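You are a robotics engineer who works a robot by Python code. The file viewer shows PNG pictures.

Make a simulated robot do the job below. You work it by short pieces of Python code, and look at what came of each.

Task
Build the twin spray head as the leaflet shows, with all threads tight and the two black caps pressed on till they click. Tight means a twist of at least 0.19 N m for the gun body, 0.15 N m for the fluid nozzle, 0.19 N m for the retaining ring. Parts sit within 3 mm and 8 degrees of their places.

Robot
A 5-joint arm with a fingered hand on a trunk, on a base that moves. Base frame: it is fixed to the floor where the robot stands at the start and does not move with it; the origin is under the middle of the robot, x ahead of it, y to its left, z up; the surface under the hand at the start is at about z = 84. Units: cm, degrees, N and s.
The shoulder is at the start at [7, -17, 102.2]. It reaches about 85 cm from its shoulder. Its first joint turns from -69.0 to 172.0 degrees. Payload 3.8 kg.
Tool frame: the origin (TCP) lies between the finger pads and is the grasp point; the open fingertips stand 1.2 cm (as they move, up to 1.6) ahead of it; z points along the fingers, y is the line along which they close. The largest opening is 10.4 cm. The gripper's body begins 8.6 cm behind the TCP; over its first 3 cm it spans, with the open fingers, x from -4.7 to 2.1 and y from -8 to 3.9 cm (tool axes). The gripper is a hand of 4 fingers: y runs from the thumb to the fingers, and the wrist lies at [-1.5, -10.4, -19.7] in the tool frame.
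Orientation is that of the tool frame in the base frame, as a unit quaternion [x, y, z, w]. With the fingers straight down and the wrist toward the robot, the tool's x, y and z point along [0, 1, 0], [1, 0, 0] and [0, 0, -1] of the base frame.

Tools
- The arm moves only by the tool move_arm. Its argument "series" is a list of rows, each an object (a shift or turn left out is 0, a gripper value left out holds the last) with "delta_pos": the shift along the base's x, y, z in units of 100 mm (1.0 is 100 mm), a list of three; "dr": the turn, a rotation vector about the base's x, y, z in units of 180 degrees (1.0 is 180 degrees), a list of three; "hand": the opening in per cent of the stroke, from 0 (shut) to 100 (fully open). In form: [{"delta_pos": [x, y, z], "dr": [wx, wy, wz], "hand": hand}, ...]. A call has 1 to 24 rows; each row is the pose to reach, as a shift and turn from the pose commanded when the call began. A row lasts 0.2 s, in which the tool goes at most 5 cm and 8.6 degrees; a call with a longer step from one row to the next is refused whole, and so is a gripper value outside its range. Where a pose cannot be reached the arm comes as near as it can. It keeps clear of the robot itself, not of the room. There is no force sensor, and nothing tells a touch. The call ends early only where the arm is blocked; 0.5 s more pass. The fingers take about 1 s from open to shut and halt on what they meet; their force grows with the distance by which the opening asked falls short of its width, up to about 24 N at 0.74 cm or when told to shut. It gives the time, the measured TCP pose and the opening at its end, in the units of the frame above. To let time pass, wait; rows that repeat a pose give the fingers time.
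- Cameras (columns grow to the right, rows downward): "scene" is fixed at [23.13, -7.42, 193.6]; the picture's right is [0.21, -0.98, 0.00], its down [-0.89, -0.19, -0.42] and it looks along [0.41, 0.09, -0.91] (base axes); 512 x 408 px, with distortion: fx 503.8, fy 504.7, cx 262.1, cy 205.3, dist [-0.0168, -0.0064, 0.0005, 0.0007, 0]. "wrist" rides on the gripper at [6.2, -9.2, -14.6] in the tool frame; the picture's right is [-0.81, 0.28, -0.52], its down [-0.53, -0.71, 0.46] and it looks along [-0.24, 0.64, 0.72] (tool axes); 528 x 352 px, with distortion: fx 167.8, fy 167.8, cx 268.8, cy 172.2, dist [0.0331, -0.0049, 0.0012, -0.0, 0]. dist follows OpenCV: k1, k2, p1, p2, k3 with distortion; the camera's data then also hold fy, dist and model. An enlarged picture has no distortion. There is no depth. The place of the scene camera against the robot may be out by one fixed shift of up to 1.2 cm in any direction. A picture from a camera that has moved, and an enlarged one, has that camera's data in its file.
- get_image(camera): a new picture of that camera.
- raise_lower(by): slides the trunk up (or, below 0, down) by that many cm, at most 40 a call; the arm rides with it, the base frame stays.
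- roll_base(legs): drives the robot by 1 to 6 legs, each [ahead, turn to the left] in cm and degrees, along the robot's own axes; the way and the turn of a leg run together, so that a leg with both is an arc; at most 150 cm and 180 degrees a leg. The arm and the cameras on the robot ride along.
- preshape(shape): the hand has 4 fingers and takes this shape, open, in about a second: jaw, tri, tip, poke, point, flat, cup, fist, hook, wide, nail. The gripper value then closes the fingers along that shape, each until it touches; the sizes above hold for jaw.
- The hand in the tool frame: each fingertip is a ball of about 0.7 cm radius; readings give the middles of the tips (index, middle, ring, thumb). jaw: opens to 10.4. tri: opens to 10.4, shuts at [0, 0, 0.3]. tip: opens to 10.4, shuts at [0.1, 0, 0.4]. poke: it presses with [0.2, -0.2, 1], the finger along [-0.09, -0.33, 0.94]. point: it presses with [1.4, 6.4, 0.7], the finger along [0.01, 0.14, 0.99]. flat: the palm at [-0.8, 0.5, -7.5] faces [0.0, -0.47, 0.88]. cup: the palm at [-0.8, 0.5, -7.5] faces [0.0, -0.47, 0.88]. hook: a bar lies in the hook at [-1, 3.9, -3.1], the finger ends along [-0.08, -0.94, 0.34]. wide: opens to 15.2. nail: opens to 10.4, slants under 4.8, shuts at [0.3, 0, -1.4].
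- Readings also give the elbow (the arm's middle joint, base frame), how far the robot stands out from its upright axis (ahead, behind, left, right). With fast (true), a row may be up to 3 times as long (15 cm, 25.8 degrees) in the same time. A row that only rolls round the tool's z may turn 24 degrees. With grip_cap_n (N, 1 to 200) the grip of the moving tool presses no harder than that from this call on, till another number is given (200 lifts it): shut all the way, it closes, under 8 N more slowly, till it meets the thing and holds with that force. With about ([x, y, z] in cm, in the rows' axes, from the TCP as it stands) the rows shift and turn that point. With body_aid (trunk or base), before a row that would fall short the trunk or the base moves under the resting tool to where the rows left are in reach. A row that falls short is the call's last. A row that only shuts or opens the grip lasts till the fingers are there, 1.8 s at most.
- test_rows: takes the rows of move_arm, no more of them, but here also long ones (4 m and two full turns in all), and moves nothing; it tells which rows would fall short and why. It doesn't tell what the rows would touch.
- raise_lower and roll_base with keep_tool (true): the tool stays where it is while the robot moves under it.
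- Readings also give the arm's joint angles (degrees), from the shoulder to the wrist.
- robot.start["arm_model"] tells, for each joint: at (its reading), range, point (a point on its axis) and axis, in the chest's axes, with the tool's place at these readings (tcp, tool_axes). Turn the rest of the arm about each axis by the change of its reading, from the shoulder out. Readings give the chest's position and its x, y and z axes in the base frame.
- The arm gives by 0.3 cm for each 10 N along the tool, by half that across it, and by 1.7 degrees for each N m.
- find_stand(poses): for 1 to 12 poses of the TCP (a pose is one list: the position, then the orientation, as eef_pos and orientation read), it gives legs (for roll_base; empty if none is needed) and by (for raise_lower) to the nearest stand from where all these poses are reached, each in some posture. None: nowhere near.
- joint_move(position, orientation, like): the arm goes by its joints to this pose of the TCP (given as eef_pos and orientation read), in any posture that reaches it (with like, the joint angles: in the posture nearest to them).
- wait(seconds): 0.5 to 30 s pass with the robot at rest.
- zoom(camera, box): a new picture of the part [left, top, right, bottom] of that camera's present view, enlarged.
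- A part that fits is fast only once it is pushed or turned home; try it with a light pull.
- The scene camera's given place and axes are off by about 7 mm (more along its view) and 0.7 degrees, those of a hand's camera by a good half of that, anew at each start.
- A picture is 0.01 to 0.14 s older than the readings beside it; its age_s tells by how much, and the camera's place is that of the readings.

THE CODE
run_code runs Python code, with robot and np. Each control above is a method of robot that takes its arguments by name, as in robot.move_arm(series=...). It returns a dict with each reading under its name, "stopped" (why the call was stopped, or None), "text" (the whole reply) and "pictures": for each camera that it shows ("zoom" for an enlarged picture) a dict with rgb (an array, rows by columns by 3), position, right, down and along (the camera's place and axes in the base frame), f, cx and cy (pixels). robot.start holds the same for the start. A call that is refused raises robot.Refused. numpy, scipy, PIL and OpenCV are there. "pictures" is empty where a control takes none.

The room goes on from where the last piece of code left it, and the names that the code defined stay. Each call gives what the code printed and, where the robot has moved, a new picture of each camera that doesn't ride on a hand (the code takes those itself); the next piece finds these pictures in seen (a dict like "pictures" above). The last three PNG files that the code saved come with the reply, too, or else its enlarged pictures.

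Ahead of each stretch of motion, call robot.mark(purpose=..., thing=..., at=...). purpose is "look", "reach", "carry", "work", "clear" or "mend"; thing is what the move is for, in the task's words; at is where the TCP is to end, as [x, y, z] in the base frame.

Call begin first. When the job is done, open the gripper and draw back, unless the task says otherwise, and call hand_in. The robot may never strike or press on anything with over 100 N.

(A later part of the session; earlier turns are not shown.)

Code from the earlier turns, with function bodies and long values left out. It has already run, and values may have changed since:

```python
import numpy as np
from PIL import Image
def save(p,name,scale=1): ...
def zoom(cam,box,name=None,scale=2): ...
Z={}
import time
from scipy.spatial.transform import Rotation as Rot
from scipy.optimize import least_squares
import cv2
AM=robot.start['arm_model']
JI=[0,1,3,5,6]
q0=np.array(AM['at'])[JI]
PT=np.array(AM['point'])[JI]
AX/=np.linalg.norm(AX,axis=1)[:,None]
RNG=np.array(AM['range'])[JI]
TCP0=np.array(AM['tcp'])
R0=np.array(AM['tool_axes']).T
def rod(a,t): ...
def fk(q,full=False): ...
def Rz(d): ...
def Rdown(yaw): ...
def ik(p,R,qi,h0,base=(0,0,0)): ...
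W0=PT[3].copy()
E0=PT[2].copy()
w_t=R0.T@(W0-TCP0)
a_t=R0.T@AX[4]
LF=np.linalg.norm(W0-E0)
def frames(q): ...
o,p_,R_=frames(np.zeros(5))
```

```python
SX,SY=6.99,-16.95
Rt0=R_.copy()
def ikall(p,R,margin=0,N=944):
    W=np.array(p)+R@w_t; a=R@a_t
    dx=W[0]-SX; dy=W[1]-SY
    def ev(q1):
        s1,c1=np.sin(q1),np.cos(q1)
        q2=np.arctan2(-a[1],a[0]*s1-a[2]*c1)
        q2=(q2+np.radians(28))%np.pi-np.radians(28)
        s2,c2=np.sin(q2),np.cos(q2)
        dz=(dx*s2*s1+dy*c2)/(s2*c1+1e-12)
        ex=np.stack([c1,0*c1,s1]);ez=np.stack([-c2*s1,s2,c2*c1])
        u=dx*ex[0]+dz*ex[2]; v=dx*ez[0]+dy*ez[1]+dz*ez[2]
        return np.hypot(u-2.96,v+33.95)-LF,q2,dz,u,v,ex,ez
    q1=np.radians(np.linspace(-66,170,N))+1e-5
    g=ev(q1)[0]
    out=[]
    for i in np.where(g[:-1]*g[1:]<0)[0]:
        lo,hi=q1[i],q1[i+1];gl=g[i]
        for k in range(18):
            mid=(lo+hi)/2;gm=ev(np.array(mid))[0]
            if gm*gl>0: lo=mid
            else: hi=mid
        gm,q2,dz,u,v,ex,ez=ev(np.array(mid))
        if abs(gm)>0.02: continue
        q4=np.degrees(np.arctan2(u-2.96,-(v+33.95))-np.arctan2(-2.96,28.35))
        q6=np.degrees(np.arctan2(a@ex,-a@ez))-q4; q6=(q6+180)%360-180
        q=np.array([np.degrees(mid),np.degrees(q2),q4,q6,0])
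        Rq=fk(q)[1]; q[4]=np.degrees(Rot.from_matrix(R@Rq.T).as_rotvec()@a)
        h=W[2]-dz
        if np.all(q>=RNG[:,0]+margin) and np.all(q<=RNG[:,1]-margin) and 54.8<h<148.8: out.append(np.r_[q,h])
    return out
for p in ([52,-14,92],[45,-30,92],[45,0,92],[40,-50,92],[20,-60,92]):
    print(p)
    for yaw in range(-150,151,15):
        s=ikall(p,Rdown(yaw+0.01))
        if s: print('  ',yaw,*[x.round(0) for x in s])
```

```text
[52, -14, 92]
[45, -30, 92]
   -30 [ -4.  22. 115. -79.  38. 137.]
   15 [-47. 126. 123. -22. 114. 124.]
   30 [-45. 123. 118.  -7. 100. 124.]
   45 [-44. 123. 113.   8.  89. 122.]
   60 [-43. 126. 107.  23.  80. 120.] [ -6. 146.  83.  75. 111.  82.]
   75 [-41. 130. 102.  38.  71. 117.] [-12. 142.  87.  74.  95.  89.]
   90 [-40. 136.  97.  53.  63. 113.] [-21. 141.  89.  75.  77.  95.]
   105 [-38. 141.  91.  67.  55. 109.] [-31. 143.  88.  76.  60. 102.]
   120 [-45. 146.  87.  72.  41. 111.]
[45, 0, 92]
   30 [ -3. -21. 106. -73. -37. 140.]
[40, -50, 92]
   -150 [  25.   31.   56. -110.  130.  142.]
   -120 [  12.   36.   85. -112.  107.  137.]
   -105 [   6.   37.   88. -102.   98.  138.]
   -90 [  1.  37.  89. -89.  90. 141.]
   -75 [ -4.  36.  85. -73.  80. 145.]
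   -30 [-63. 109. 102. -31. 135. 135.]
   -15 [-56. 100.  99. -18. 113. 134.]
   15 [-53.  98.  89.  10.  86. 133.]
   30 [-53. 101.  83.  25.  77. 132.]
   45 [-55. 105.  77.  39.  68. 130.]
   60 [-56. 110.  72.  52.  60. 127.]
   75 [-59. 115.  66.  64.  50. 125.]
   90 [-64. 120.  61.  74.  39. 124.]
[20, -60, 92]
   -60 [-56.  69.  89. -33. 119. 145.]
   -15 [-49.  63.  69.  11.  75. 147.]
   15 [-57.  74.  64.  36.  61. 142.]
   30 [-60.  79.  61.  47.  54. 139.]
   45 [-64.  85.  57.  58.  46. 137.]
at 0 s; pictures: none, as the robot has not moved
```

```python
for dz in (-2,-4,-6,-8,-10,-15,-25,4,8,15):
    print(dz,robot.test_rows(series=[{'delta_pos':[0,0,dz/10]}])['text'].replace('\n',' | ')[:420])
SC=robot.start['pictures']['scene']
def ray(p,u,v):
    if 'dist' in p and p.get('dist') is not None:
        K=np.array([[p['f'],0,p['cx']],[0,p.get('fy',p['f']),p['cy']],[0,0,1]])
        x,y=cv2.undistortPoints(np.array([[[u,v]]],float),K,np.array(p['dist'],float))[0,0]
    else: x,y=(u-p['cx'])/p['f'],(v-p['cy'])/p['f']
    d=np.array(p['along'])+x*np.array(p['right'])+y*np.array(p['down'])
    return np.array(p['position']),d/np.linalg.norm(d)
def onz(p,u,v,z):
    o,d=ray(p,u,v);return o+d*(z-o[2])/d[2]
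for uv in [(0,320),(250,392),(76,66),(486,200),(477,405),(94,143),(48,244),(216,283),(463,228),(380,280),(358,340),(247,297)]:
    print(uv,onz(SC,*uv,84))
```

```text
-2 would fall short: row 1 (row 1: the arm is stretched; short by 1.7 cm and 0.0 degrees; no clear posture reaches the last pose from here; with body_aid the robot looks for a place from which the rows are in reach) | fingertips at the last pose, as now bent (base frame): [[65.6, 0.3, 123.5], [65.7, -1.4, 123.4], [65.7, -3.1, 123.8], [53.9, -0.3, 123.6]]
-4 would fall short: row 1 (row 1: the arm is stretched; short by 3.7 cm and 0.0 degrees; no clear posture reaches the last pose from here; with body_aid the robot looks for a place from which the rows are in reach) | fingertips at the last pose, as now bent (base frame): [[65.6, 0.3, 121.5], [65.7, -1.4, 121.4], [65.7, -3.1, 121.8], [53.9, -0.3, 121.6]]
-6 would fall short: row 1 (row 1: the arm is stretched; short by 5.7 cm and 0.0 degrees; no clear posture reaches the last pose from here; with body_aid the robot looks for a place from which the rows are in reach) | fingertips at the last pose, as now bent (base frame): [[65.6, 0.3, 119.5], [65.7, -1.4, 119.4], [65.7, -3.1, 119.8], [53.9, -0.3, 119.6]]
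-8 would fall short: row 1 (row 1: the arm is stretched; short by 7.7 cm and 0.0 degrees; no clear posture reaches the last pose from here; with body_aid the robot looks for a place from which the rows are in reach) | fingertips at the last pose, as now bent (base frame): [[65.6, 0.3, 117.5], [65.7, -1.4, 117.4], [65.7, -3.1, 117.8], [53.9, -0.3, 117.6]]
-10 would fall short: row 1 (row 1: the arm is stretched; short by 9.7 cm and 0.0 degrees; the last pose is in reach with the trunk moved by -10.0 cm; with body_aid the robot looks for a place from which the rows are in reach) | fingertips at the last pose, as now bent (base frame): [[65.6, 0.3, 115.5], [65.7, -1.4, 115.4], [65.7, -3.1, 115.8], [53.9, -0.3, 115.6]]
-15 would fall short: row 1 (row 1: the arm is stretched; short by 14.7 cm and 0.0 degrees; the last pose is in reach with the trunk moved by -15.0 cm; with body_aid the robot looks for a place from which the rows are in reach) | fingertips at the last pose, as now bent (base frame): [[65.6, 0.3, 110.5], [65.7, -1.4, 110.4], [65.7, -3.1, 110.8], [53.9, -0.3, 110.6]]
-25 would fall short: row 1 (row 1: the arm is stretched; short by 24.7 cm and 0.0 degrees; the last pose is in reach with the trunk moved by -25.0 cm; with body_aid the robot looks for a place from which the rows are in reach) | fingertips at the last pose, as now bent (base frame): [[65.6, 0.3, 100.5], [65.7, -1.4, 100.4], [65.7, -3.1, 100.8], [53.9, -0.3, 100.6]]
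4 would fall short: row 1 (row 1: the arm is stretched; short by 3.9 cm and 0.0 degrees; no clear posture reaches the last pose from here; with body_aid the robot looks for a place from which the rows are in reach) | fingertips at the last pose, as now bent (base frame): [[65.6, 0.3, 129.5], [65.7, -1.4, 129.4], [65.7, -3.1, 129.8], [53.9, -0.3, 129.6]]
8 would fall short: row 1 (row 1: the arm is stretched; short by 7.9 cm and 0.0 degrees; no clear posture reaches the last pose from here; with body_aid the robot looks for a place from which the rows are in reach) | fingertips at the last pose, as now bent (base frame): [[65.6, 0.3, 133.5], [65.7, -1.4, 133.4], [65.7, -3.1, 133.8], [53.9, -0.3, 133.6]]
15 would fall short: row 1 (row 1: the arm is stretched; short by 14.9 cm and 0.0 degrees; the last pose is in reach with the trunk moved by 15.0 cm; with body_aid the robot looks for a place from which the rows are in reach) | fingertips at the last pose, as now bent (base frame): [[65.6, 0.3, 140.5], [65.7, -1.4, 140.4], [65.7, -3.1, 140.8], [53.9, -0.3, 140.6]]
(0, 320) [34.052 53.374 84.   ]
(250, 392) [31.081 -3.195 84.   ]
(76, 66) [103.629  62.159  84.   ]
(486, 200) [ 85.358 -49.563  84.   ]
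(477, 405) [ 38.084 -48.949  84.   ]
(94, 143) [81.053 48.636 84.   ]
(48, 244) [52.849 49.723 84.   ]
(216, 283) [51.94   9.213 84.   ]
(463, 228) [ 76.818 -44.403  84.   ]
(380, 280) [ 60.212 -26.643  84.   ]
(358, 340) [ 46.057 -23.51   84.   ]
(247, 297) [50.272  1.727 84.   ]
at 0 s; pictures: scene
```

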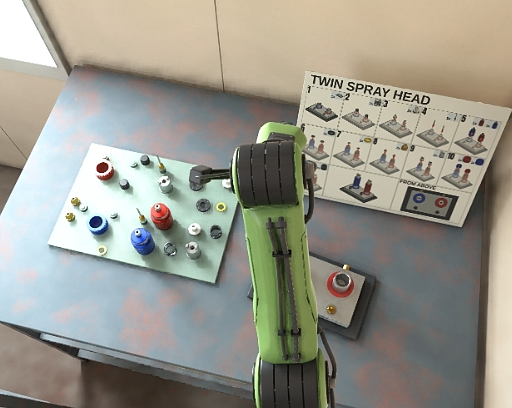

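```python
def rodv(a,t):
    K=np.array([[0,-a[2],a[1]],[a[2],0,-a[0]],[-a[1],a[0],0]])
    return np.eye(3)+np.sin(t)[:,None,None]*K+(1-np.cos(t))[:,None,None]*(K@K)
def fkv(Q):
    n=len(Q);R=np.tile(np.eye(3),(n,1,1));t=np.zeros((n,3));P=[];A=[]
    for i in range(5):
        P.append(R@PT[i]+t);A.append(R@AX[i])
        Ri=rodv(AX[i],np.radians(Q[:,i]-q0[i]));ti=PT[i]-Ri@PT[i]
        t=np.einsum('nij,nj->ni',R,ti)+t;R=R@Ri
    p=R@TCP0+t;P=np.stack(P,1);A=np.stack(A,1)
    J=np.concatenate([np.cross(A,p[:,None]-P),A],2).transpose(0,2,1)
    return p,R@R0,J,P
def rotvecv(R):
    v=np.stack([R[:,2,1]-R[:,1,2],R[:,0,2]-R[:,2,0],R[:,1,0]-R[:,0,1]],1)/2
    s=np.linalg.norm(v,axis=1);c=(np.trace(R,axis1=1,axis2=2)-1)/2
    return v*(np.arctan2(s,c)/(s+1e-12))[:,None]
def gn(Q,pt,Rt,wt,it=4,lam=1e-2):
    for k in range(it):
        p,R,J,_=fkv(Q)
        e=np.concatenate([pt-p,rotvecv(Rt@R.transpose(0,2,1))],1)*wt
        Jw=J*wt[None,:,None]
        dq=np.linalg.solve(Jw.transpose(0,2,1)@Jw+lam*np.eye(5),np.einsum('nij,ni->nj',Jw,e)[...,None])[...,0]
        Q=Q+np.clip(np.degrees(dq),-20,20)
    p,R,J,_=fkv(Q)
    return Q,pt-p,np.degrees(rotvecv(Rt@R.transpose(0,2,1)))
def stroke(Q,tol=1.5,step=6,nmax=16,mg=3):
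    p,R,_,_=fkv(Q);wt=np.array([5,5,5,20,20,60.]);res=[]
    for sg in (1,-1):
        q=Q.copy();ok=np.ones(len(Q),bool);rng=np.zeros(len(Q))
        for k in range(1,nmax+1):
            i=np.where(ok)[0]
            if len(i)==0: break
            qn,ep,er=gn(q[i],p[i],Rz(sg*k*step)@R[i],wt,3)
            g=(np.linalg.norm(ep,axis=1)<0.05)&(np.linalg.norm(er,axis=1)<tol)&np.all(qn>RNG[:,0]+mg,1)&np.all(qn<RNG[:,1]-mg,1)&(np.abs(qn-q[i]).max(1)<25)
            q[i]=qn;ok[i]=g;rng[i[g]]=k*step
        res.append(rng)
    return np.array(res).T
rs=np.random.RandomState(0)
t0=time.time()
Q=rs.uniform(RNG[:,0]+3,RNG[:,1]-3,(600000,5))
p,R,_,P=fkv(Q)
c=-R[:,2,:]  # down in tool frame
beta=np.degrees(np.arctan2(c[:,1],c[:,2]));gam=np.degrees(np.arcsin(c[:,0]))
m=(beta>-15)&(beta<30)&(abs(gam)<15)&(np.hypot(p[:,0],p[:,1])>45)&(p[:,2]>-50)&(P[:,2,2]>p[:,2]+8)
Q,p,R,P,beta,gam=Q[m],p[m],R[m],P[m],beta[m],gam[m]
print(len(Q))
S=stroke(Q);tot=S.sum(1);print(time.time()-t0)
for lo,hi in((-15,-5),(-5,5),(5,12),(12,20),(20,30)):
    i=np.where((beta>lo)&(beta<=hi))[0];i=i[np.argsort(-tot[i])[:10]]
    print('beta',lo,hi)
    for k in i: print('  ',S[k],'b,g',beta[k].round(),gam[k].round(),'p',p[k].round(),'q',Q[k].round(),'yaw',np.degrees(np.arctan2(-R[k,0,0],R[k,1,0])).round())
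```

```text
5146
2.1588332653045654
beta -15 -5
   [48. 30.] b,g -9.0 -2.0 p [ 32. -54. -48.] q [-13.  45.  97. -95. 108.] yaw -101.0
   [ 0. 72.] b,g -6.0 5.0 p [ 32. -50. -50.] q [-46.  69.  93.  -5.  64.] yaw 2.0
   [66.  6.] b,g -5.0 8.0 p [ 34. -53. -50.] q [  13.   36.   68. -110.  110.] yaw -131.0
   [60.  6.] b,g -7.0 -2.0 p [ 37. -44. -45.] q [-27.  50. 117. -69.  83.] yaw -50.0
   [30. 30.] b,g -13.0 -1.0 p [ 37. -57. -47.] q [-31.  63.  94. -40.  90.] yaw -44.0
   [ 6. 48.] b,g -12.0 -7.0 p [ 30. -56. -46.] q [-35.  60. 107. -75. 120.] yaw -81.0
   [12. 42.] b,g -15.0 -5.0 p [ 34. -68. -49.] q [-27.  62.  68. -17.  94.] yaw -49.0
   [36. 18.] b,g -13.0 7.0 p [ 31. -54. -44.] q [ -15.   50.  105. -100.   96.] yaw -90.0
   [12. 42.] b,g -9.0 14.0 p [ 34. -58. -49.] q [-33.  62.  92. -38.  72.] yaw -32.0
   [12. 36.] b,g -6.0 -4.0 p [ 28. -47. -46.] q [-37.  55. 119. -82. 113.] yaw -77.0
beta -5 5
   [42. 36.] b,g 3.0 14.0 p [ 27. -40. -47.] q [-32.  44. 126. -86.  66.] yaw -43.0
   [12. 54.] b,g -0.0 8.0 p [ 39. -53. -49.] q [  6.  38.  82. -95.  84.] yaw -93.0
   [12. 42.] b,g -5.0 -2.0 p [ 36. -53. -49.] q [ -8.  42.  94. -90. 101.] yaw -96.0
   [ 6. 48.] b,g 1.0 9.0 p [ 26. -42. -47.] q [-44.  57. 126. -71.  84.] yaw -43.0
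   [12. 42.] b,g 2.0 -3.0 p [ 44. -56. -42.] q [  27.   38.   65. -109.  111.] yaw -133.0
   [30. 18.] b,g 2.0 -13.0 p [ 26. -42. -46.] q [-33.  43. 126. -97. 130.] yaw -103.0
   [ 6. 42.] b,g -1.0 4.0 p [ 30. -40. -47.] q [-48.  67. 119. -42.  75.] yaw -14.0
   [30. 18.] b,g -5.0 2.0 p [ 32. -46. -50.] q [-37.  56. 109. -47.  79.] yaw -35.0
   [18. 30.] b,g 5.0 -13.0 p [ 24. -40. -47.] q [-41.  46. 127. -87. 131.] yaw -96.0
   [18. 30.] b,g 2.0 -8.0 p [ 39. -50. -50.] q [   5.   34.   85. -101.  118.] yaw -122.0
beta 5 12
   [42. 36.] b,g 11.0 9.0 p [ 38. -24. -33.] q [-49. 135. 129.  -5.  67.] yaw 75.0
   [18. 42.] b,g 9.0 -2.0 p [ 34. -30. -41.] q [-61. 122. 116.   4.  68.] yaw 61.0
   [36. 18.] b,g 11.0 -14.0 p [ 46. -51. -49.] q [  31.   29.   51. -102.  152.] yaw -169.0
   [18. 36.] b,g 9.0 8.0 p [ 46. -52. -48.] q [ 33.  32.  48. -96.  94.] yaw -117.0
   [36. 18.] b,g 12.0 3.0 p [ 39. -28. -37.] q [-55. 132. 118.   1.  72.] yaw 66.0
   [42.  6.] b,g 8.0 -7.0 p [  5. -86.  -9.] q [ 73.  92.  23. -89.  51.] yaw -138.0
   [36. 12.] b,g 11.0 -8.0 p [-32. -54. -38.] q [ 139.  143.   51. -104.  -84.] yaw -66.0
   [18. 30.] b,g 8.0 7.0 p [-31. -56. -37.] q [ 128.  141.   32. -110. -142.] yaw -3.0
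   [36. 12.] b,g 10.0 -0.0 p [ 44. -42. -50.] q [  17.   25.   78. -108.  114.] yaw -124.0
   [ 6. 36.] b,g 10.0 0.0 p [ -6. -84. -13.] q [ 91. 102.  18. -81.  -3.] yaw -99.0
beta 12 20
   [60. 18.] b,g 19.0 5.0 p [ 57. -47. -36.] q [  61.   28.   29. -106.  118.] yaw -146.0
   [48. 30.] b,g 20.0 3.0 p [ 58. -47. -35.] q [  59.   28.   33. -106.  115.] yaw -142.0
   [ 6. 66.] b,g 19.0 4.0 p [-39. -54. -29.] q [ 105.  142.   13. -107. -162.] yaw 19.0
   [18. 54.] b,g 18.0 3.0 p [  2. -82. -13.] q [ 91.  95.  19. -90. -14.] yaw -82.0
   [48. 24.] b,g 12.0 9.0 p [ 50. -49. -46.] q [  44.   29.   35. -100.  106.] yaw -133.0
   [12. 54.] b,g 17.0 10.0 p [ 28. -78.  -7.] q [105.  71.  21. -99. -69.] yaw -5.0
   [66.  0.] b,g 20.0 -6.0 p [ 57. -44. -44.] q [ 63.  22.   9. -89. 167.] yaw 172.0
   [ 6. 60.] b,g 14.0 -0.0 p [  1. -81.  -7.] q [ 93.  96.  32. -99.  -7.] yaw -90.0
   [12. 54.] b,g 16.0 4.0 p [ 26. -79. -10.] q [100.  74.  17. -90. -39.] yaw -37.0
   [12. 54.] b,g 18.0 11.0 p [ 15. -82. -10.] q [102.  83.  21. -93. -63.] yaw -24.0
beta 20 30
   [96. 72.] b,g 28.0 5.0 p [ 37. -72. -20.] q [  78.   62.   16. -103.   74.] yaw -136.0
   [90. 78.] b,g 29.0 4.0 p [ -8. -76. -11.] q [  87.  104.   21. -103.   -6.] yaw -99.0
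   [96. 60.] b,g 30.0 3.0 p [-15. -74. -16.] q [ 87. 111.  10. -94.  -2.] yaw -110.0
   [42. 96.] b,g 30.0 3.0 p [  2. -79. -19.] q [ 96.  93.   8. -92. -68.] yaw -26.0
   [96. 36.] b,g 27.0 1.0 p [ -4. -79. -15.] q [  81.  100.   12. -108.  111.] yaw 148.0
   [36. 96.] b,g 27.0 5.0 p [  3. -78. -10.] q [  96.   92.   26. -106.  -59.] yaw -34.0
   [30. 96.] b,g 25.0 6.0 p [  4. -80. -13.] q [ 101.   92.   20. -103.  -86.] yaw -7.0
   [30. 96.] b,g 30.0 2.0 p [-12. -75. -14.] q [  97.  106.   21. -106.  -80.] yaw -27.0
   [96. 30.] b,g 27.0 2.0 p [ -5. -77. -17.] q [ 99. 101.  14. -97. -70.] yaw -32.0
   [36. 90.] b,g 28.0 2.0 p [ 48. -65. -23.] q [ 80.  51.  13. -92.  50.] yaw -101.0
at 0 s; pictures: none, as the robot has not moved
```

```python
p=zoom('scene',[0,290,150,408],None)
im=np.asarray(p['rgb']).astype(float);Image.fromarray(np.clip((im/255)**0.6*255,0,255).astype('uint8')).resize((1024,820)).save('a.png')
p2=zoom('scene',[130,330,280,408],None)
im=np.asarray(p2['rgb']).astype(float);Image.fromarray(np.clip((im/255)**0.6*255,0,255).astype('uint8')).resize((1024,820)).save('b.png')
p3=zoom('scene',[362,290,512,408],None)
im=np.asarray(p3['rgb']).astype(float);Image.fromarray(np.clip((im/255)**0.6*255,0,255).astype('uint8')).resize((1024,820)).save('c.png')
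```

```text
at 0 s; pictures: a.png, b.png, c.png
```

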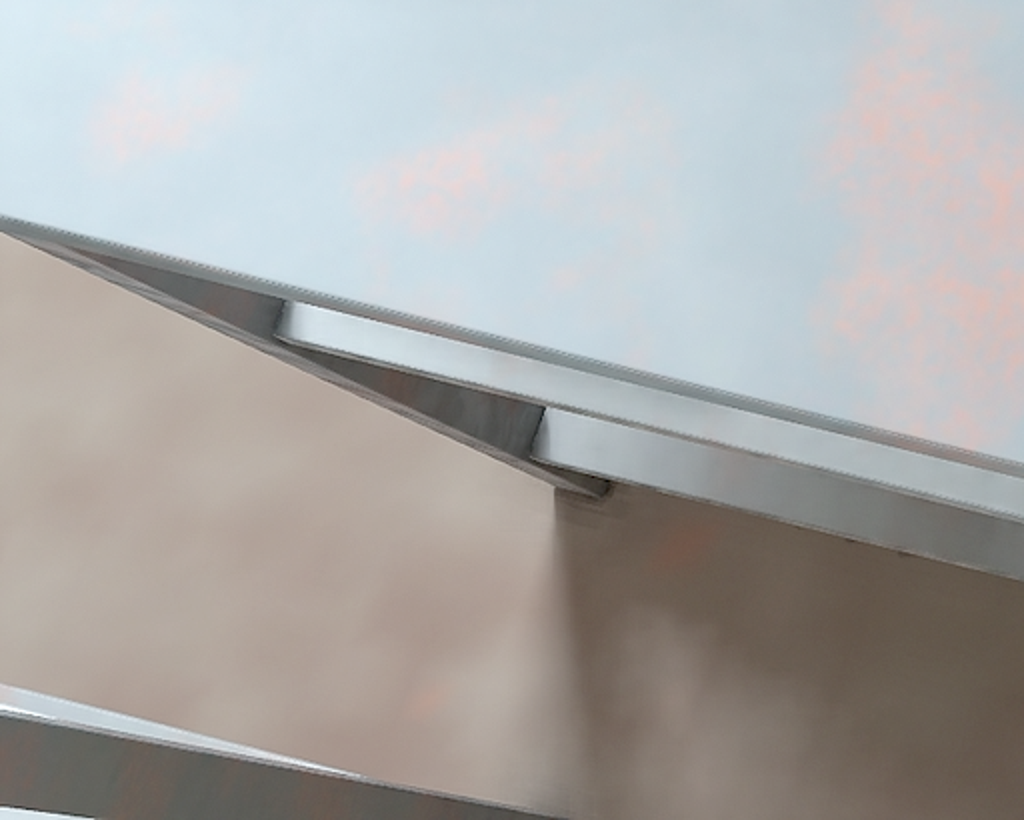

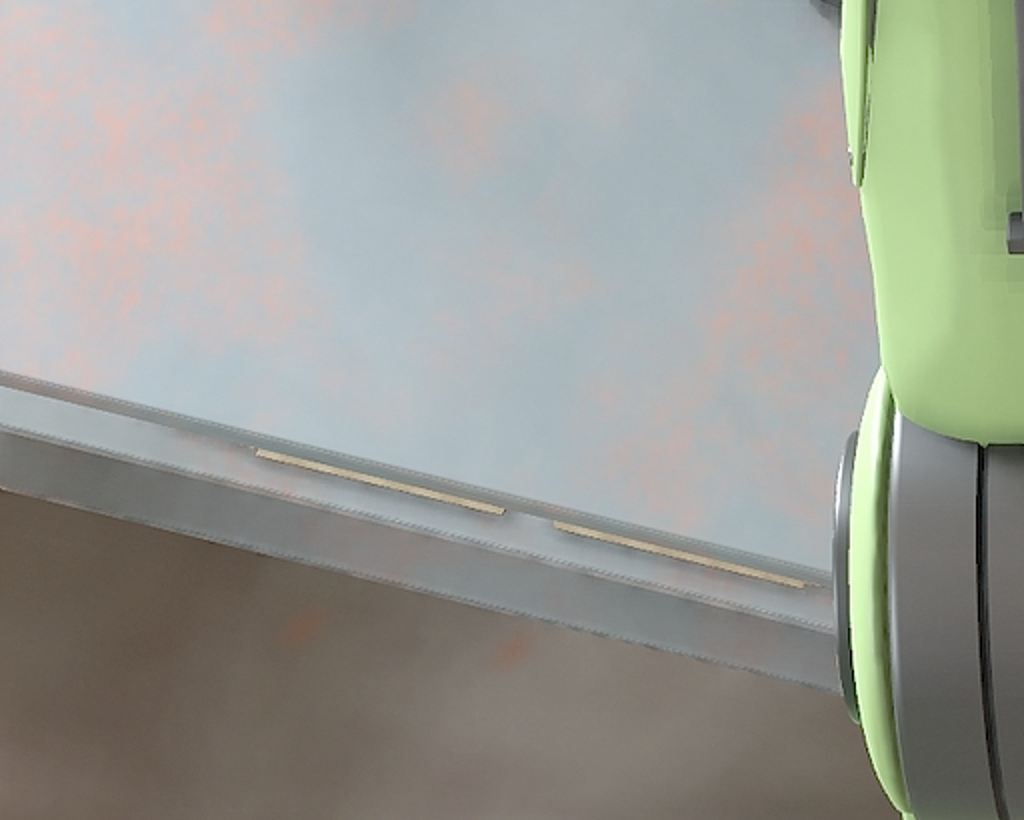

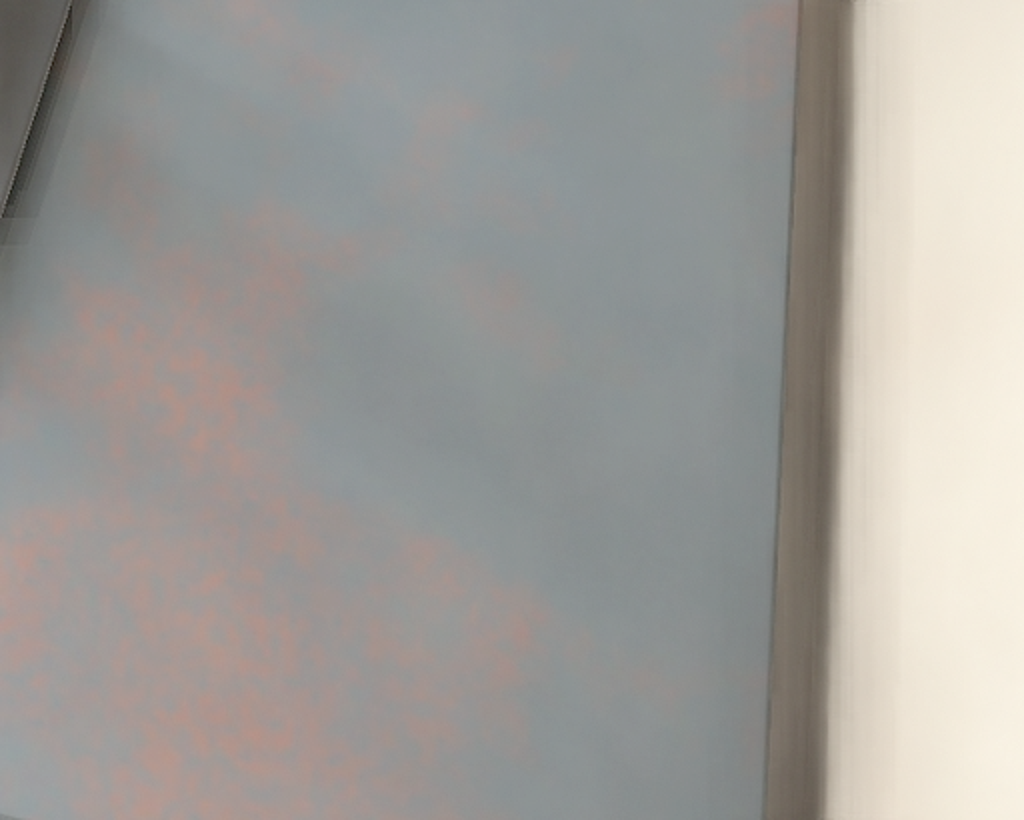

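```python
def uv2(u,v,s=2): return (u+0.5)/s-0.5,(v+0.5)/s-0.5
def tri(obs):
    A=np.zeros((3,3));b=np.zeros(3)
    for o,d in obs:
        M=np.eye(3)-np.outer(d,d);A+=M;b+=M@o
    x=np.linalg.solve(A,b);return x,[round(np.linalg.norm(np.cross(x-o,d)),2) for o,d in obs]
W5=Z[5]
feat={'bodyR':((2,628,138),(403,340)),'bodyB':((2,386,442),(230,407)),'ndl1':((2,383,153),(304,312)),'ndl2':((4,866,172),(512,171)),
'air1':((1,510,452),(484,524)),'air2':((4,951,498),(499,263)),'pis1':((1,527,197),(532,441)),'disc1':((0,520,538),(606,381)),'seal1':((0,735,564),(664,406)),
'spr1':((1,788,246),(610,479)),'spr2':((1,237,456),(387,495)),'ringB':((3,554,361),(74,297)),'ringR':((4,210,332),(270,126)),'cap1':((4,463,511),(331,208)),'cap2':((4,715,217),(468,169)),
'noz1':((3,280,79),(23,171)),'seal2':((3,623,699),(26,419)),'pegA':((3,757,259),(203,291)),'pegB':((3,394,179),(62,216)),'pegC':((4,577,272),(417,165))}
for k,((zi,u,v),(a,b)) in feat.items():
    x,e=tri([ray(Z[zi],*uv2(u,v)),ray(W5,*uv2(a,b))]);print(k,x,e)
print(onz(SC,0,392,84),onz(SC,85,408,84),onz(SC,0,392,45),onz(SC,85,408,45))
print('foot',onz(p,*uv2(606,495),0),onz(p,*uv2(556,490),0))
```

```text
bodyR [63.847 24.985 94.074] [np.float64(0.71), np.float64(0.71)]
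bodyB [57.591 27.943 93.088] [np.float64(0.82), np.float64(0.82)]
ndl1 [62.725 29.2   94.141] [np.float64(0.77), np.float64(0.77)]
ndl2 [ 71.986  25.318 102.318] [np.float64(0.43), np.float64(0.43)]
air1 [59.846 17.876 81.413] [np.float64(0.66), np.float64(0.66)]
air2 [69.429 24.4   95.968] [np.float64(0.77), np.float64(0.77)]
pis1 [67.004 20.193 76.76 ] [np.float64(0.81), np.float64(0.81)]
disc1 [79.253 22.393 62.555] [np.float64(0.66), np.float64(0.66)]
seal1 [82.149 17.731 56.509] [np.float64(0.11), np.float64(0.11)]
spr1 [68.3   14.841 72.757] [np.float64(0.37), np.float64(0.37)]
spr2 [58.771 23.17  81.892] [np.float64(0.87), np.float64(0.87)]
ringB [59.785 39.438 88.267] [np.float64(0.9), np.float64(0.9)]
ringR [72.02  40.796 91.532] [np.float64(0.76), np.float64(0.76)]
cap1 [69.593 35.15  90.862] [np.float64(0.76), np.float64(0.76)]
cap2 [74.16  30.235 95.686] [np.float64(0.58), np.float64(0.58)]
noz1 [64.016 46.028 89.168] [np.float64(0.83), np.float64(0.83)]
seal2 [54.495 37.493 84.649] [np.float64(0.94), np.float64(0.94)]
pegA [62.95  36.675 87.499] [np.float64(0.95), np.float64(0.95)]
pegB [63.127 43.97  87.667] [np.float64(0.97), np.float64(0.97)]
pegC [73.963 33.58  92.953] [np.float64(0.67), np.float64(0.67)]
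[20.219 47.227 84.   ] [21.068 28.926 84.   ] [19.183 66.672 45.   ] [20.334 41.86  45.   ]
foot [34.872 61.078  0.   ] [34.555 63.865  0.   ]
at 0 s; pictures: none, as the robot has not moved
```

```python
ZM=84.5
rough={'spr1':(1,788,246,2.3),'spr2':(1,237,456,2.3),'pis1':(1,527,197,2.5),'pis2':(0,814,237,2.5),'ndl1':(2,383,153,7.3),'ndl2':(4,866,172,7.3),'bodyR':(2,628,138,8.3),'bodyB':(2,386,442,8.3),
'disc1':(0,520,538,.5),'disc2':(0,436,288,.5),'seal1':(0,735,564,.3),'seal2':(3,623,699,.3),'noz1':(3,280,79,2.3),'noz2':(3,216,265,2.3),'air1':(1,510,452,3.5),'air2':(4,951,498,3.5),
'ringB':(3,554,361,2.8),'ringR':(4,210,332,2.8),'cap1':(4,463,511,2),'cap2':(4,715,217,2),'pegA':(3,757,259,1.2),'pegB':(3,394,179,1.2),'pegC':(4,577,272,1.2),'pegD':(4,232,198,1.2)}
PR={}
for k,(zi,u,v,h) in rough.items():
    PR[k]=onz(Z[zi],*uv2(u,v),ZM+h);print(k,PR[k])
ZP=zoom('scene',[300,250,385,345])
print('sockR',onz(ZP,*uv2(509,258),90.5),onz(ZP,*uv2(492,298),87),'pinR',onz(ZP,*uv2(415,513),87.4),'corners',onz(ZP,*uv2(707,232),87),onz(ZP,*uv2(563,655),87),onz(ZP,*uv2(222,44),87))
WP=zoom('wrist',[150,215,280,345])
print(onz(WP,*uv2(510,252),87),onz(WP,*uv2(425,378),87.4),onz(WP,*uv2(616,518),87.4),onz(WP,*uv2(310,358),87),onz(WP,*uv2(665,610),87),onz(WP,*uv2(487,131),87))
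print(tri([ray(ZP,*uv2(415,513)),ray(WP,*uv2(616,518))]),tri([ray(ZP,*uv2(563,655)),ray(WP,*uv2(665,610))]),tri([ray(ZP,*uv2(625,775)),ray(WP,*uv2(669,668))]))
```

```text
spr1 [63.165 11.944 86.8  ]
spr2 [56.928 20.995 86.8  ]
pis1 [63.039 17.016 87.   ]
pis2 [76.341 12.251 87.   ]
ndl1 [62.957 29.51  91.8  ]
ndl2 [77.089 29.151 91.8  ]
bodyR [63.785 24.838 92.8  ]
bodyB [57.118 27.332 92.8  ]
disc1 [69.611 16.728 85.   ]
disc2 [74.639 19.798 85.   ]
seal1 [70.025 12.472 84.8  ]
seal2 [53.776 36.629 84.8  ]
noz1 [64.086 46.776 86.8  ]
noz2 [60.048 46.545 86.8  ]
air1 [57.667 15.755 88.   ]
air2 [72.312 26.702 88.   ]
ringB [59.312 39.224 87.3  ]
ringR [73.178 42.585 87.3  ]
cap1 [70.716 36.64  86.5  ]
cap2 [78.239 33.765 86.5  ]
pegA [62.738 36.778 85.7  ]
pegB [62.904 44.346 85.7  ]
pegC [76.821 36.448 85.7  ]
pegD [77.026 43.958 85.7  ]
sockR [ 56.384 -17.673  90.5  ] [ 56.392 -17.748  87.   ] pinR [ 50.486 -16.632  87.4  ] corners [ 59.227 -22.843  87.   ] [ 47.888 -20.716  87.   ] [61.646 -9.949 87.   ]
[59.3   -5.742 87.   ] [53.368 -4.567 87.4  ] [ 51.237 -15.573  87.4  ] [52.52   0.327 87.   ] [ 48.816 -19.524  87.   ] [63.826 -1.921 87.   ]
(array([ 51.297, -16.897,  84.172]), [np.float64(0.03), np.float64(0.03)]) (array([ 48.695, -21.151,  83.563]), [np.float64(0.01), np.float64(0.01)]) (array([ 46.608, -23.428,  81.11 ]), [np.float64(0.04), np.float64(0.04)])
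at 0 s; pictures: 035_zoom.png, 036_zoom.png
```

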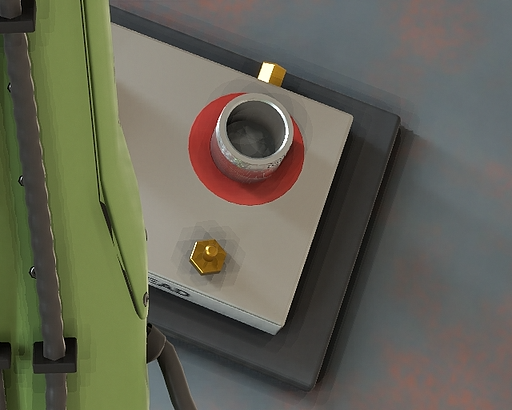

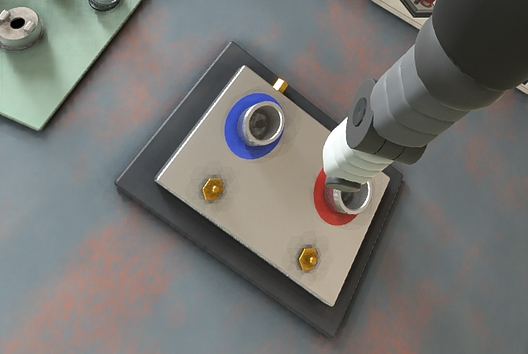

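```python
def ikfast(p,R,margin=2):
    W=np.array(p)+R@w_t; a=R@a_t
    dx=W[0]-SX; dy=W[1]-SY
    q1=np.radians(np.linspace(-66,170,1889))+1e-5
    s1,c1=np.sin(q1),np.cos(q1)
    q2=np.arctan2(-a[1],a[0]*s1-a[2]*c1);q2=(q2+np.radians(28))%np.pi-np.radians(28)
    s2,c2=np.sin(q2),np.cos(q2)
    dz=(dx*s2*s1+dy*c2)/(s2*c1+1e-12)
    u=dx*c1+dz*s1; v=-dx*c2*s1+dy*s2+dz*c2*c1
    g=np.hypot(u-2.96,v+33.95)-LF
    out=[]
    for i in np.where((g[:-1]*g[1:]<0)&(abs(g[:-1]-g[1:])<15))[0]:
        t=g[i]/(g[i]-g[i+1]);L=lambda x:x[i]*(1-t)+x[i+1]*t
        a1,a2=L(q1),L(q2)
        ex=np.array([np.cos(a1),0,np.sin(a1)]);ez=np.array([-np.cos(a2)*np.sin(a1),np.sin(a2),np.cos(a2)*np.cos(a1)]);ey=np.cross(ez,ex)
        q4=np.degrees(np.arctan2(L(u)-2.96,-(L(v)+33.95))-np.arctan2(-2.96,28.35))
        ph=np.arctan2(a@ex,-a@ez);q6=(np.degrees(ph)-q4+180)%360-180
        x0=ey;y0=np.cross(a,x0);xt=R[:,0]
        q7=np.degrees(np.arctan2(xt@y0,xt@x0))
        q=np.array([np.degrees(a1),np.degrees(a2),q4,q6,q7]);h=W[2]-L(dz)
        if np.all(q>=RNG[:,0]+margin) and np.all(q<=RNG[:,1]-margin): out.append(np.r_[q,h])
    return out
print(ikfast([40,-50,92],Rdown(30)),ikall([40,-50,92],Rdown(30)))
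try:
    import matplotlib;print('mpl')
except Exception as e: print(e)
def famlist(x,y,hmax=62):
    fams=[]
    for yaw in range(-180,180,5):
        for s in ikfast([x,y,0],Rdown(yaw+0.3)):
            if not(-10<s[5]<hmax): continue
            for f in fams:
                if f[-1][0]==yaw-5 and np.abs(f[-1][1][:5]-s[:5]).max()<25: f.append((yaw,s));break
            else: fams.append([(yaw,s)])
    return fams
for az in (-10,-20,-30,-40,-50,-60,-75):
    for r in (55,62,70,78,85):
        x,y=r*np.cos(np.radians(az)),r*np.sin(np.radians(az))
        print(az,r,(round(x),round(y)),' | '.join('%d..%d h%d..%d q1 %d..%d q2 %d..%d'%(f[0][0],f[-1][0],f[0][1][5],f[-1][1][5],f[0][1][0],f[-1][1][0],f[0][1][1],f[-1][1][1]) for f in famlist(x,y) if len(f)>1))
```

```text
[array([-53.266, 101.28 ,  82.979,  24.889,  77.081, 131.643])] [array([-53.266, 101.28 ,  82.979,  24.888,  77.084, 131.643])]
No module named 'matplotlib'
-10 55 (54, -10) 
-10 62 (61, -11) 
-10 70 (69, -12) 
-10 78 (77, -14) 
-10 85 (84, -15) 
-20 55 (52, -19) 
-20 62 (58, -21) 
-20 70 (66, -24) 
-20 78 (73, -27) 
-20 85 (80, -29) 
-30 55 (48, -27) -30..-20 h34..53 q1 8..-2 q2 18..14 | 0..65 h32..16 q1 -52..-30 q2 143..135 | 60..65 h0..3 q1 -12..-16 q2 143..141
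-30 62 (54, -31) -35..-25 h32..52 q1 19..9 q2 20..16 | 5..45 h28..9 q1 -48..-27 q2 142..140
-30 70 (61, -35) -35..-30 h38..49 q1 26..23 q2 20..17 | 10..20 h20..12 q1 -44..-37 q2 144..144
-30 78 (68, -39) -35..-15 h16..-8 q1 59..102 q2 22..20
-30 85 (74, -42) -30..-20 h18..6 q1 72..94 q2 21..22
-40 55 (42, -35) -55..-30 h37..58 q1 0..-9 q2 31..22 | -15..-5 h38..37 q1 -60..-54 q2 125..117 | 5..115 h37..32 q1 -51..-62 q2 112..137 | 90..105 h-9..-7 q1 -14..-19 q2 142..144
-40 62 (47, -40) -65..-35 h33..61 q1 14..4 q2 33..22 | -15..-5 h38..36 q1 -60..-54 q2 128..122 | 5..120 h35..23 q1 -51..-61 q2 118..141 | 65..115 h-8..0 q1 -20..-41 q2 140..144
-40 70 (54, -45) -65..-45 h33..55 q1 24..16 q2 33..25 | -15..50 h36..10 q1 -61..-37 q2 132..131 | 40..50 h-6..4 q1 -29..-34 q2 140..133
-40 78 (60, -50) -60..-50 h35..50 q1 35..34 q2 32..27 | -60..-25 h18..-9 q1 51..100 q2 35..32 | -15..-5 h30..25 q1 -63..-55 q2 135..133 | 5..15 h20..12 q1 -50..-45 q2 132..133 | 10..15 h-6..-2 q1 -45..-42 q2 143..140
-40 85 (65, -55) -50..-20 h16..0 q1 66..107 q2 34..34
-50 55 (35, -42) -90..-40 h43..59 q1 -8..-19 q2 37..32 | -30..-5 h42..44 q1 -61..-53 q2 104..88 | 5..80 h44..40 q1 -53..-63 q2 89..114
-50 62 (40, -47) -180..-155 h46..52 q1 52..25 q2 30..27 | -105..-50 h43..61 q1 5..-5 q2 36..31 | -30..-5 h42..42 q1 -63..-53 q2 111..98 | 5..90 h42..33 q1 -52..-63 q2 97..120
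-50 70 (45, -54) -110..-60 h36..60 q1 22..10 q2 40..31 | -25..-5 h40..38 q1 -62..-53 q2 114..106 | 5..75 h36..17 q1 -52..-51 q2 106..122 | 45..75 h-9..5 q1 -35..-45 q2 133..127
-50 78 (50, -60) -95..-65 h32..56 q1 33..32 q2 43..33 | -95..-90 h24..17 q1 39..47 q2 45..48 | -40..-35 h-8..-9 q1 95..100 q2 45..44 | -20..-5 h34..30 q1 -60..-54 q2 117..114 | 5..25 h27..17 q1 -51..-47 q2 114..118 | 10..25 h-6..1 q1 -47..-44 q2 132..127
-50 85 (55, -65) -75..-65 h39..44 q1 45..54 q2 40..39 | -75..-20 h17..0 q1 59..114 q2 46..47 | -20..-10 h24..18 q1 -62..-57 q2 123..123
-60 55 (28, -48) -130..-5 h60..51 q1 -4..-52 q2 29..69 | -50..-45 h46..48 q1 -62..-54 q2 87..74 | 5..50 h51..46 q1 -54..-63 q2 73..91
-60 62 (31, -54) -130..-70 h61..61 q1 6..-15 q2 31..38 | -45..-5 h46..48 q1 -63..-52 q2 93..79 | 5..60 h47..41 q1 -53..-63 q2 81..100
-60 70 (35, -61) -175..-90 h47..61 q1 49..5 q2 41..37 | -40..-5 h44..43 q1 -63..-53 q2 98..89 | 5..75 h42..26 q1 -53..-63 q2 90..111
-60 78 (39, -68) -140..-85 h36..57 q1 38..31 q2 48..40 | -35..-5 h39..35 q1 -63..-53 q2 103..99 | -10..-5 h-9..-8 q1 122..125 q2 56..56 | 5..30 h32..17 q1 -52..-50 q2 100..109 | 5..10 h-5..-2 q1 128..130 q2 58..59 | 20..30 h2..11 q1 -48..-49 q2 117..112
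-60 85 (43, -74) -110..-90 h29..44 q1 45..47 q2 53..47 | -110..-20 h27..2 q1 46..118 q2 54..60 | -30..-10 h30..20 q1 -62..-55 q2 108..109
-75 55 (14, -53) -95..-80 h60..53 q1 -39..-59 q2 42..62 | -10..-5 h60..59 q1 -48..-50 q2 50..53 | 5..30 h57..52 q1 -55..-63 q2 58..70
-75 62 (16, -60) -35..-5 h61..55 q1 -40..-51 q2 50..61 | 5..35 h53..47 q1 -54..-63 q2 65..77
-75 70 (18, -68) -60..-5 h51..48 q1 -58..-52 q2 73..71 | 5..45 h46..35 q1 -54..-63 q2 74..87
-75 78 (20, -75) -55..-5 h45..36 q1 -62..-52 q2 82..82 | 5..10 h32..28 q1 -53..-53 q2 85..87 | 5..10 h6..10 q1 127..127 q2 80..82
-75 85 (22, -82) -140..-135 h32..35 q1 49..49 q2 66..65 | -140..-30 h16..8 q1 53..120 q2 74..80 | -50..-25 h36..24 q1 -63..-55 q2 88..91
at 0 s; pictures: none, as the robot has not moved
```

```python
class St: pass
G=St(); G.st=robot.start; G.log=[]
def upd(r):
    G.st=r; G.log.append({k:v for k,v in r.items() if k not in('pictures','text')})
    G.p=np.array(r['eef_pos']);G.R=Rot.from_quat(r['orientation']).as_matrix()
    G.q=np.array(r['joint angles'])[JI];G.cp=np.array(r['chest position']);G.cR=np.array(r['chest axes']).T
    G.head=np.degrees(np.arctan2(G.cR[1,0],G.cR[0,0]))
    if r.get('stopped'): print('STOPPED',r['stopped'])
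    return r
def wfk(q):
    p,R=fk(q);return G.cp+G.cR@p,G.cR@R
def yawof(R): return np.degrees(np.arctan2(-R[0,0],R[1,0]))
def rv(A,B): return np.degrees(Rot.from_matrix(A@B.T).as_rotvec())
def show(tag=''):
    p,R=wfk(G.q)
    s=f"{tag} t={G.st['time_s']} p={G.p} yaw={yawof(G.R):.1f} z={G.R[:,2]} open={G.st['opening']} q={G.q} chest={G.cp} head={G.head:.2f} | meas-fk {G.p-p} {rv(G.R,R).round(2)}"
    if hasattr(G,'cmd'): s+=f" | meas-cmd {G.p-G.cmd[0]} {rv(G.R,G.cmd[1]).round(2)}"
    print(s)
def mkrows(poses,hands=None):
    p0,Rc=G.cmd;rows=[]
    for i,(p,R) in enumerate(poses):
        d={'delta_pos':[float(x) for x in (p-p0)/10],'dr':[float(x) for x in rv(R,Rc)/180]}
        if hands is not None and hands[i] is not None: d['hand']=float(hands[i])
        rows.append(d)
    return rows
def go(poses,hands=None,**kw):
    for i in range(0,len(poses),24):
        ps=poses[i:i+24];hs=None if hands is None else hands[i:i+24]
        r=upd(robot.move_arm(series=mkrows(ps,hs),**kw))
        G.cmd=(ps[-1][0].copy(),ps[-1][1].copy())
        t=r['text']
        if r.get('stopped') or 'short' in t:
            print('!!',t);G.cmd=(G.p.copy(),G.R.copy());return False
    return True
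def resample(Qd,vp=4.4,vr=7.8,ramp=2):
    # Qd: dense joint path -> rows with eased ends
    p,R,_,_=fkv(Qd)
    dp=np.linalg.norm(np.diff(p,axis=0),axis=1)/vp
    dr=np.degrees(np.linalg.norm(rotvecv(R[1:]@R[:-1].transpose(0,2,1)),axis=1))/vr
    s=np.r_[0,np.cumsum(np.maximum(dp,dr))];L=s[-1]
    n=1
    while True:
        k=np.arange(1,n+1);w=np.minimum(1,np.minimum(k,n+1-k)/(ramp+1))
        if w.sum()>=L: break
        n+=1
    ss=np.cumsum(w)/w.sum()*L
    return np.stack([np.interp(ss,s,Qd[:,j]) for j in range(5)],1)
upd(robot.start);show()
robot.mark(purpose='look',thing='room for the base beside the table',at=[29,-15,98])
upd(robot.raise_lower(by=40));show()
G.cmd=wfk(G.q)
qL=np.array([-10,0,130,-112,0.])
Qd=G.q+np.linspace(0,1,100)[:,None]*(qL-G.q)
Qs=resample(Qd);print(len(Qs));print(np.array([wfk(q)[0] for q in Qs]).round(0).tolist())
print(robot.test_rows(series=mkrows([wfk(q) for q in Qs])[:24])['text'])
```

```text
t=0.0 p=[ 59.93  -0.21 125.68] yaw=-0.0 z=[ 0.001 -0.001 -1.   ] open=10.36 q=[ 127.   -14.2   18.4 -108.4   14.2] chest=[  0.01   0.02 102.29] head=0.00 | meas-fk [ 0.114  0.066 -0.2  ] [-0.08 -0.09  0.  ]
 t=4.9 p=[ 59.7   -0.19 165.68] yaw=-0.0 z=[ 0.001 -0.001 -1.   ] open=10.36 q=[ 126.9  -14.2   18.5 -108.4   14.2] chest=[ -0.04   0.01 142.23] head=0.00 | meas-fk [-0.096  0.089 -0.117] [-0.1  -0.07 -0.01]
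24
[[61.0, -0.0, 165.0], [62.0, -1.0, 162.0], [64.0, -1.0, 159.0], [66.0, -2.0, 155.0], [67.0, -2.0, 151.0], [68.0, -3.0, 147.0], [69.0, -4.0, 143.0], [69.0, -4.0, 139.0], [68.0, -5.0, 134.0], [68.0, -6.0, 130.0], [66.0, -7.0, 126.0], [65.0, -8.0, 123.0], [63.0, -8.0, 119.0], [61.0, -9.0, 115.0], [58.0, -10.0, 112.0], [56.0, -11.0, 109.0], [53.0, -12.0, 106.0], [49.0, -12.0, 104.0], [46.0, -13.0, 102.0], [42.0, -14.0, 100.0], [38.0, -14.0, 99.0], [34.0, -15.0, 98.0], [31.0, -15.0, 98.0], [30.0, -15.0, 98.0]]
every row is in reach
fingertips at the last pose, as now bent (base frame): [[34.5, -14.8, 94.5], [34.6, -16.5, 94.4], [34.8, -18.2, 94.7], [24.4, -15.4, 100.3]]
at 5 s; pictures: scene
```

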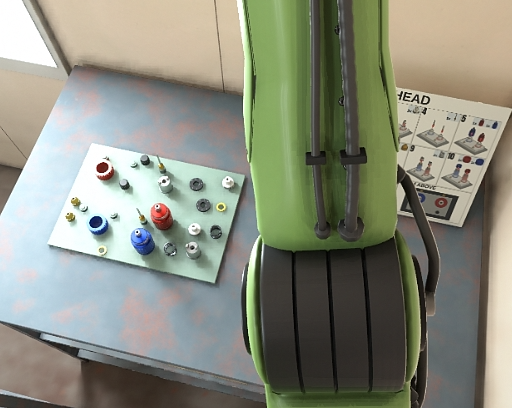

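```python
def proj(p,X):
    X=np.atleast_2d(X)-np.array(p['position']);x=X@p['right'];y=X@p['down'];z=X@p['along']
    x=x/z;y=y/z
    if p.get('dist') is not None:
        k1,k2,p1,p2,k3=p['dist'];r2=x*x+y*y;f=1+k1*r2+k2*r2*r2
        x,y=x*f+2*p1*x*y+p2*(r2+2*x*x),y*f+p1*(r2+2*y*y)+2*p2*x*y
    return np.stack([p['cx']+p['f']*x,p['cy']+p.get('fy',p['f'])*y],1)
def zoomat(cam,X,mag=6,name=None,scale=2,full=None):
    if full is None: full=robot.get_image(camera=cam)['pictures'][cam]
    H,W=full['rgb'].shape[:2];u,v=proj(full,X)[0];w,h=W/mag,H/mag
    l=min(max(u-w/2,0),W-w);t=min(max(v-h/2,0),H-h)
    return zoom(cam,[l,t,l+w,t+h],name,scale)
SZ={k:zoomat('scene',PR[k],6,full=SC) for k in PR}
save(SZ['disc2'],'a.png',2)
w=robot.get_image(camera='wrist')['pictures']['wrist'];save(w,'b.png',2)
go([wfk(q) for q in Qs]);show()
w=robot.get_image(camera='wrist')['pictures']['wrist'];save(w,'c.png',2);WL=w
```

```text
t=10.1 p=[ 29.5  -15.44  97.55] yaw=-0.2 z=[-0.483  0.002 -0.875] open=10.36 q=[ -10.4    0.   130.  -111.5    0.2] chest=[ -0.05  -0.03 142.34] head=0.00 | meas-fk [0.032 0.033 0.013] [0.01 0.02 0.03] | meas-cmd [-0.086  0.005 -0.035] [ 0.04 -0.09 -0.17]
at 10 s; pictures: scene, a.png, b.png, c.png
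```

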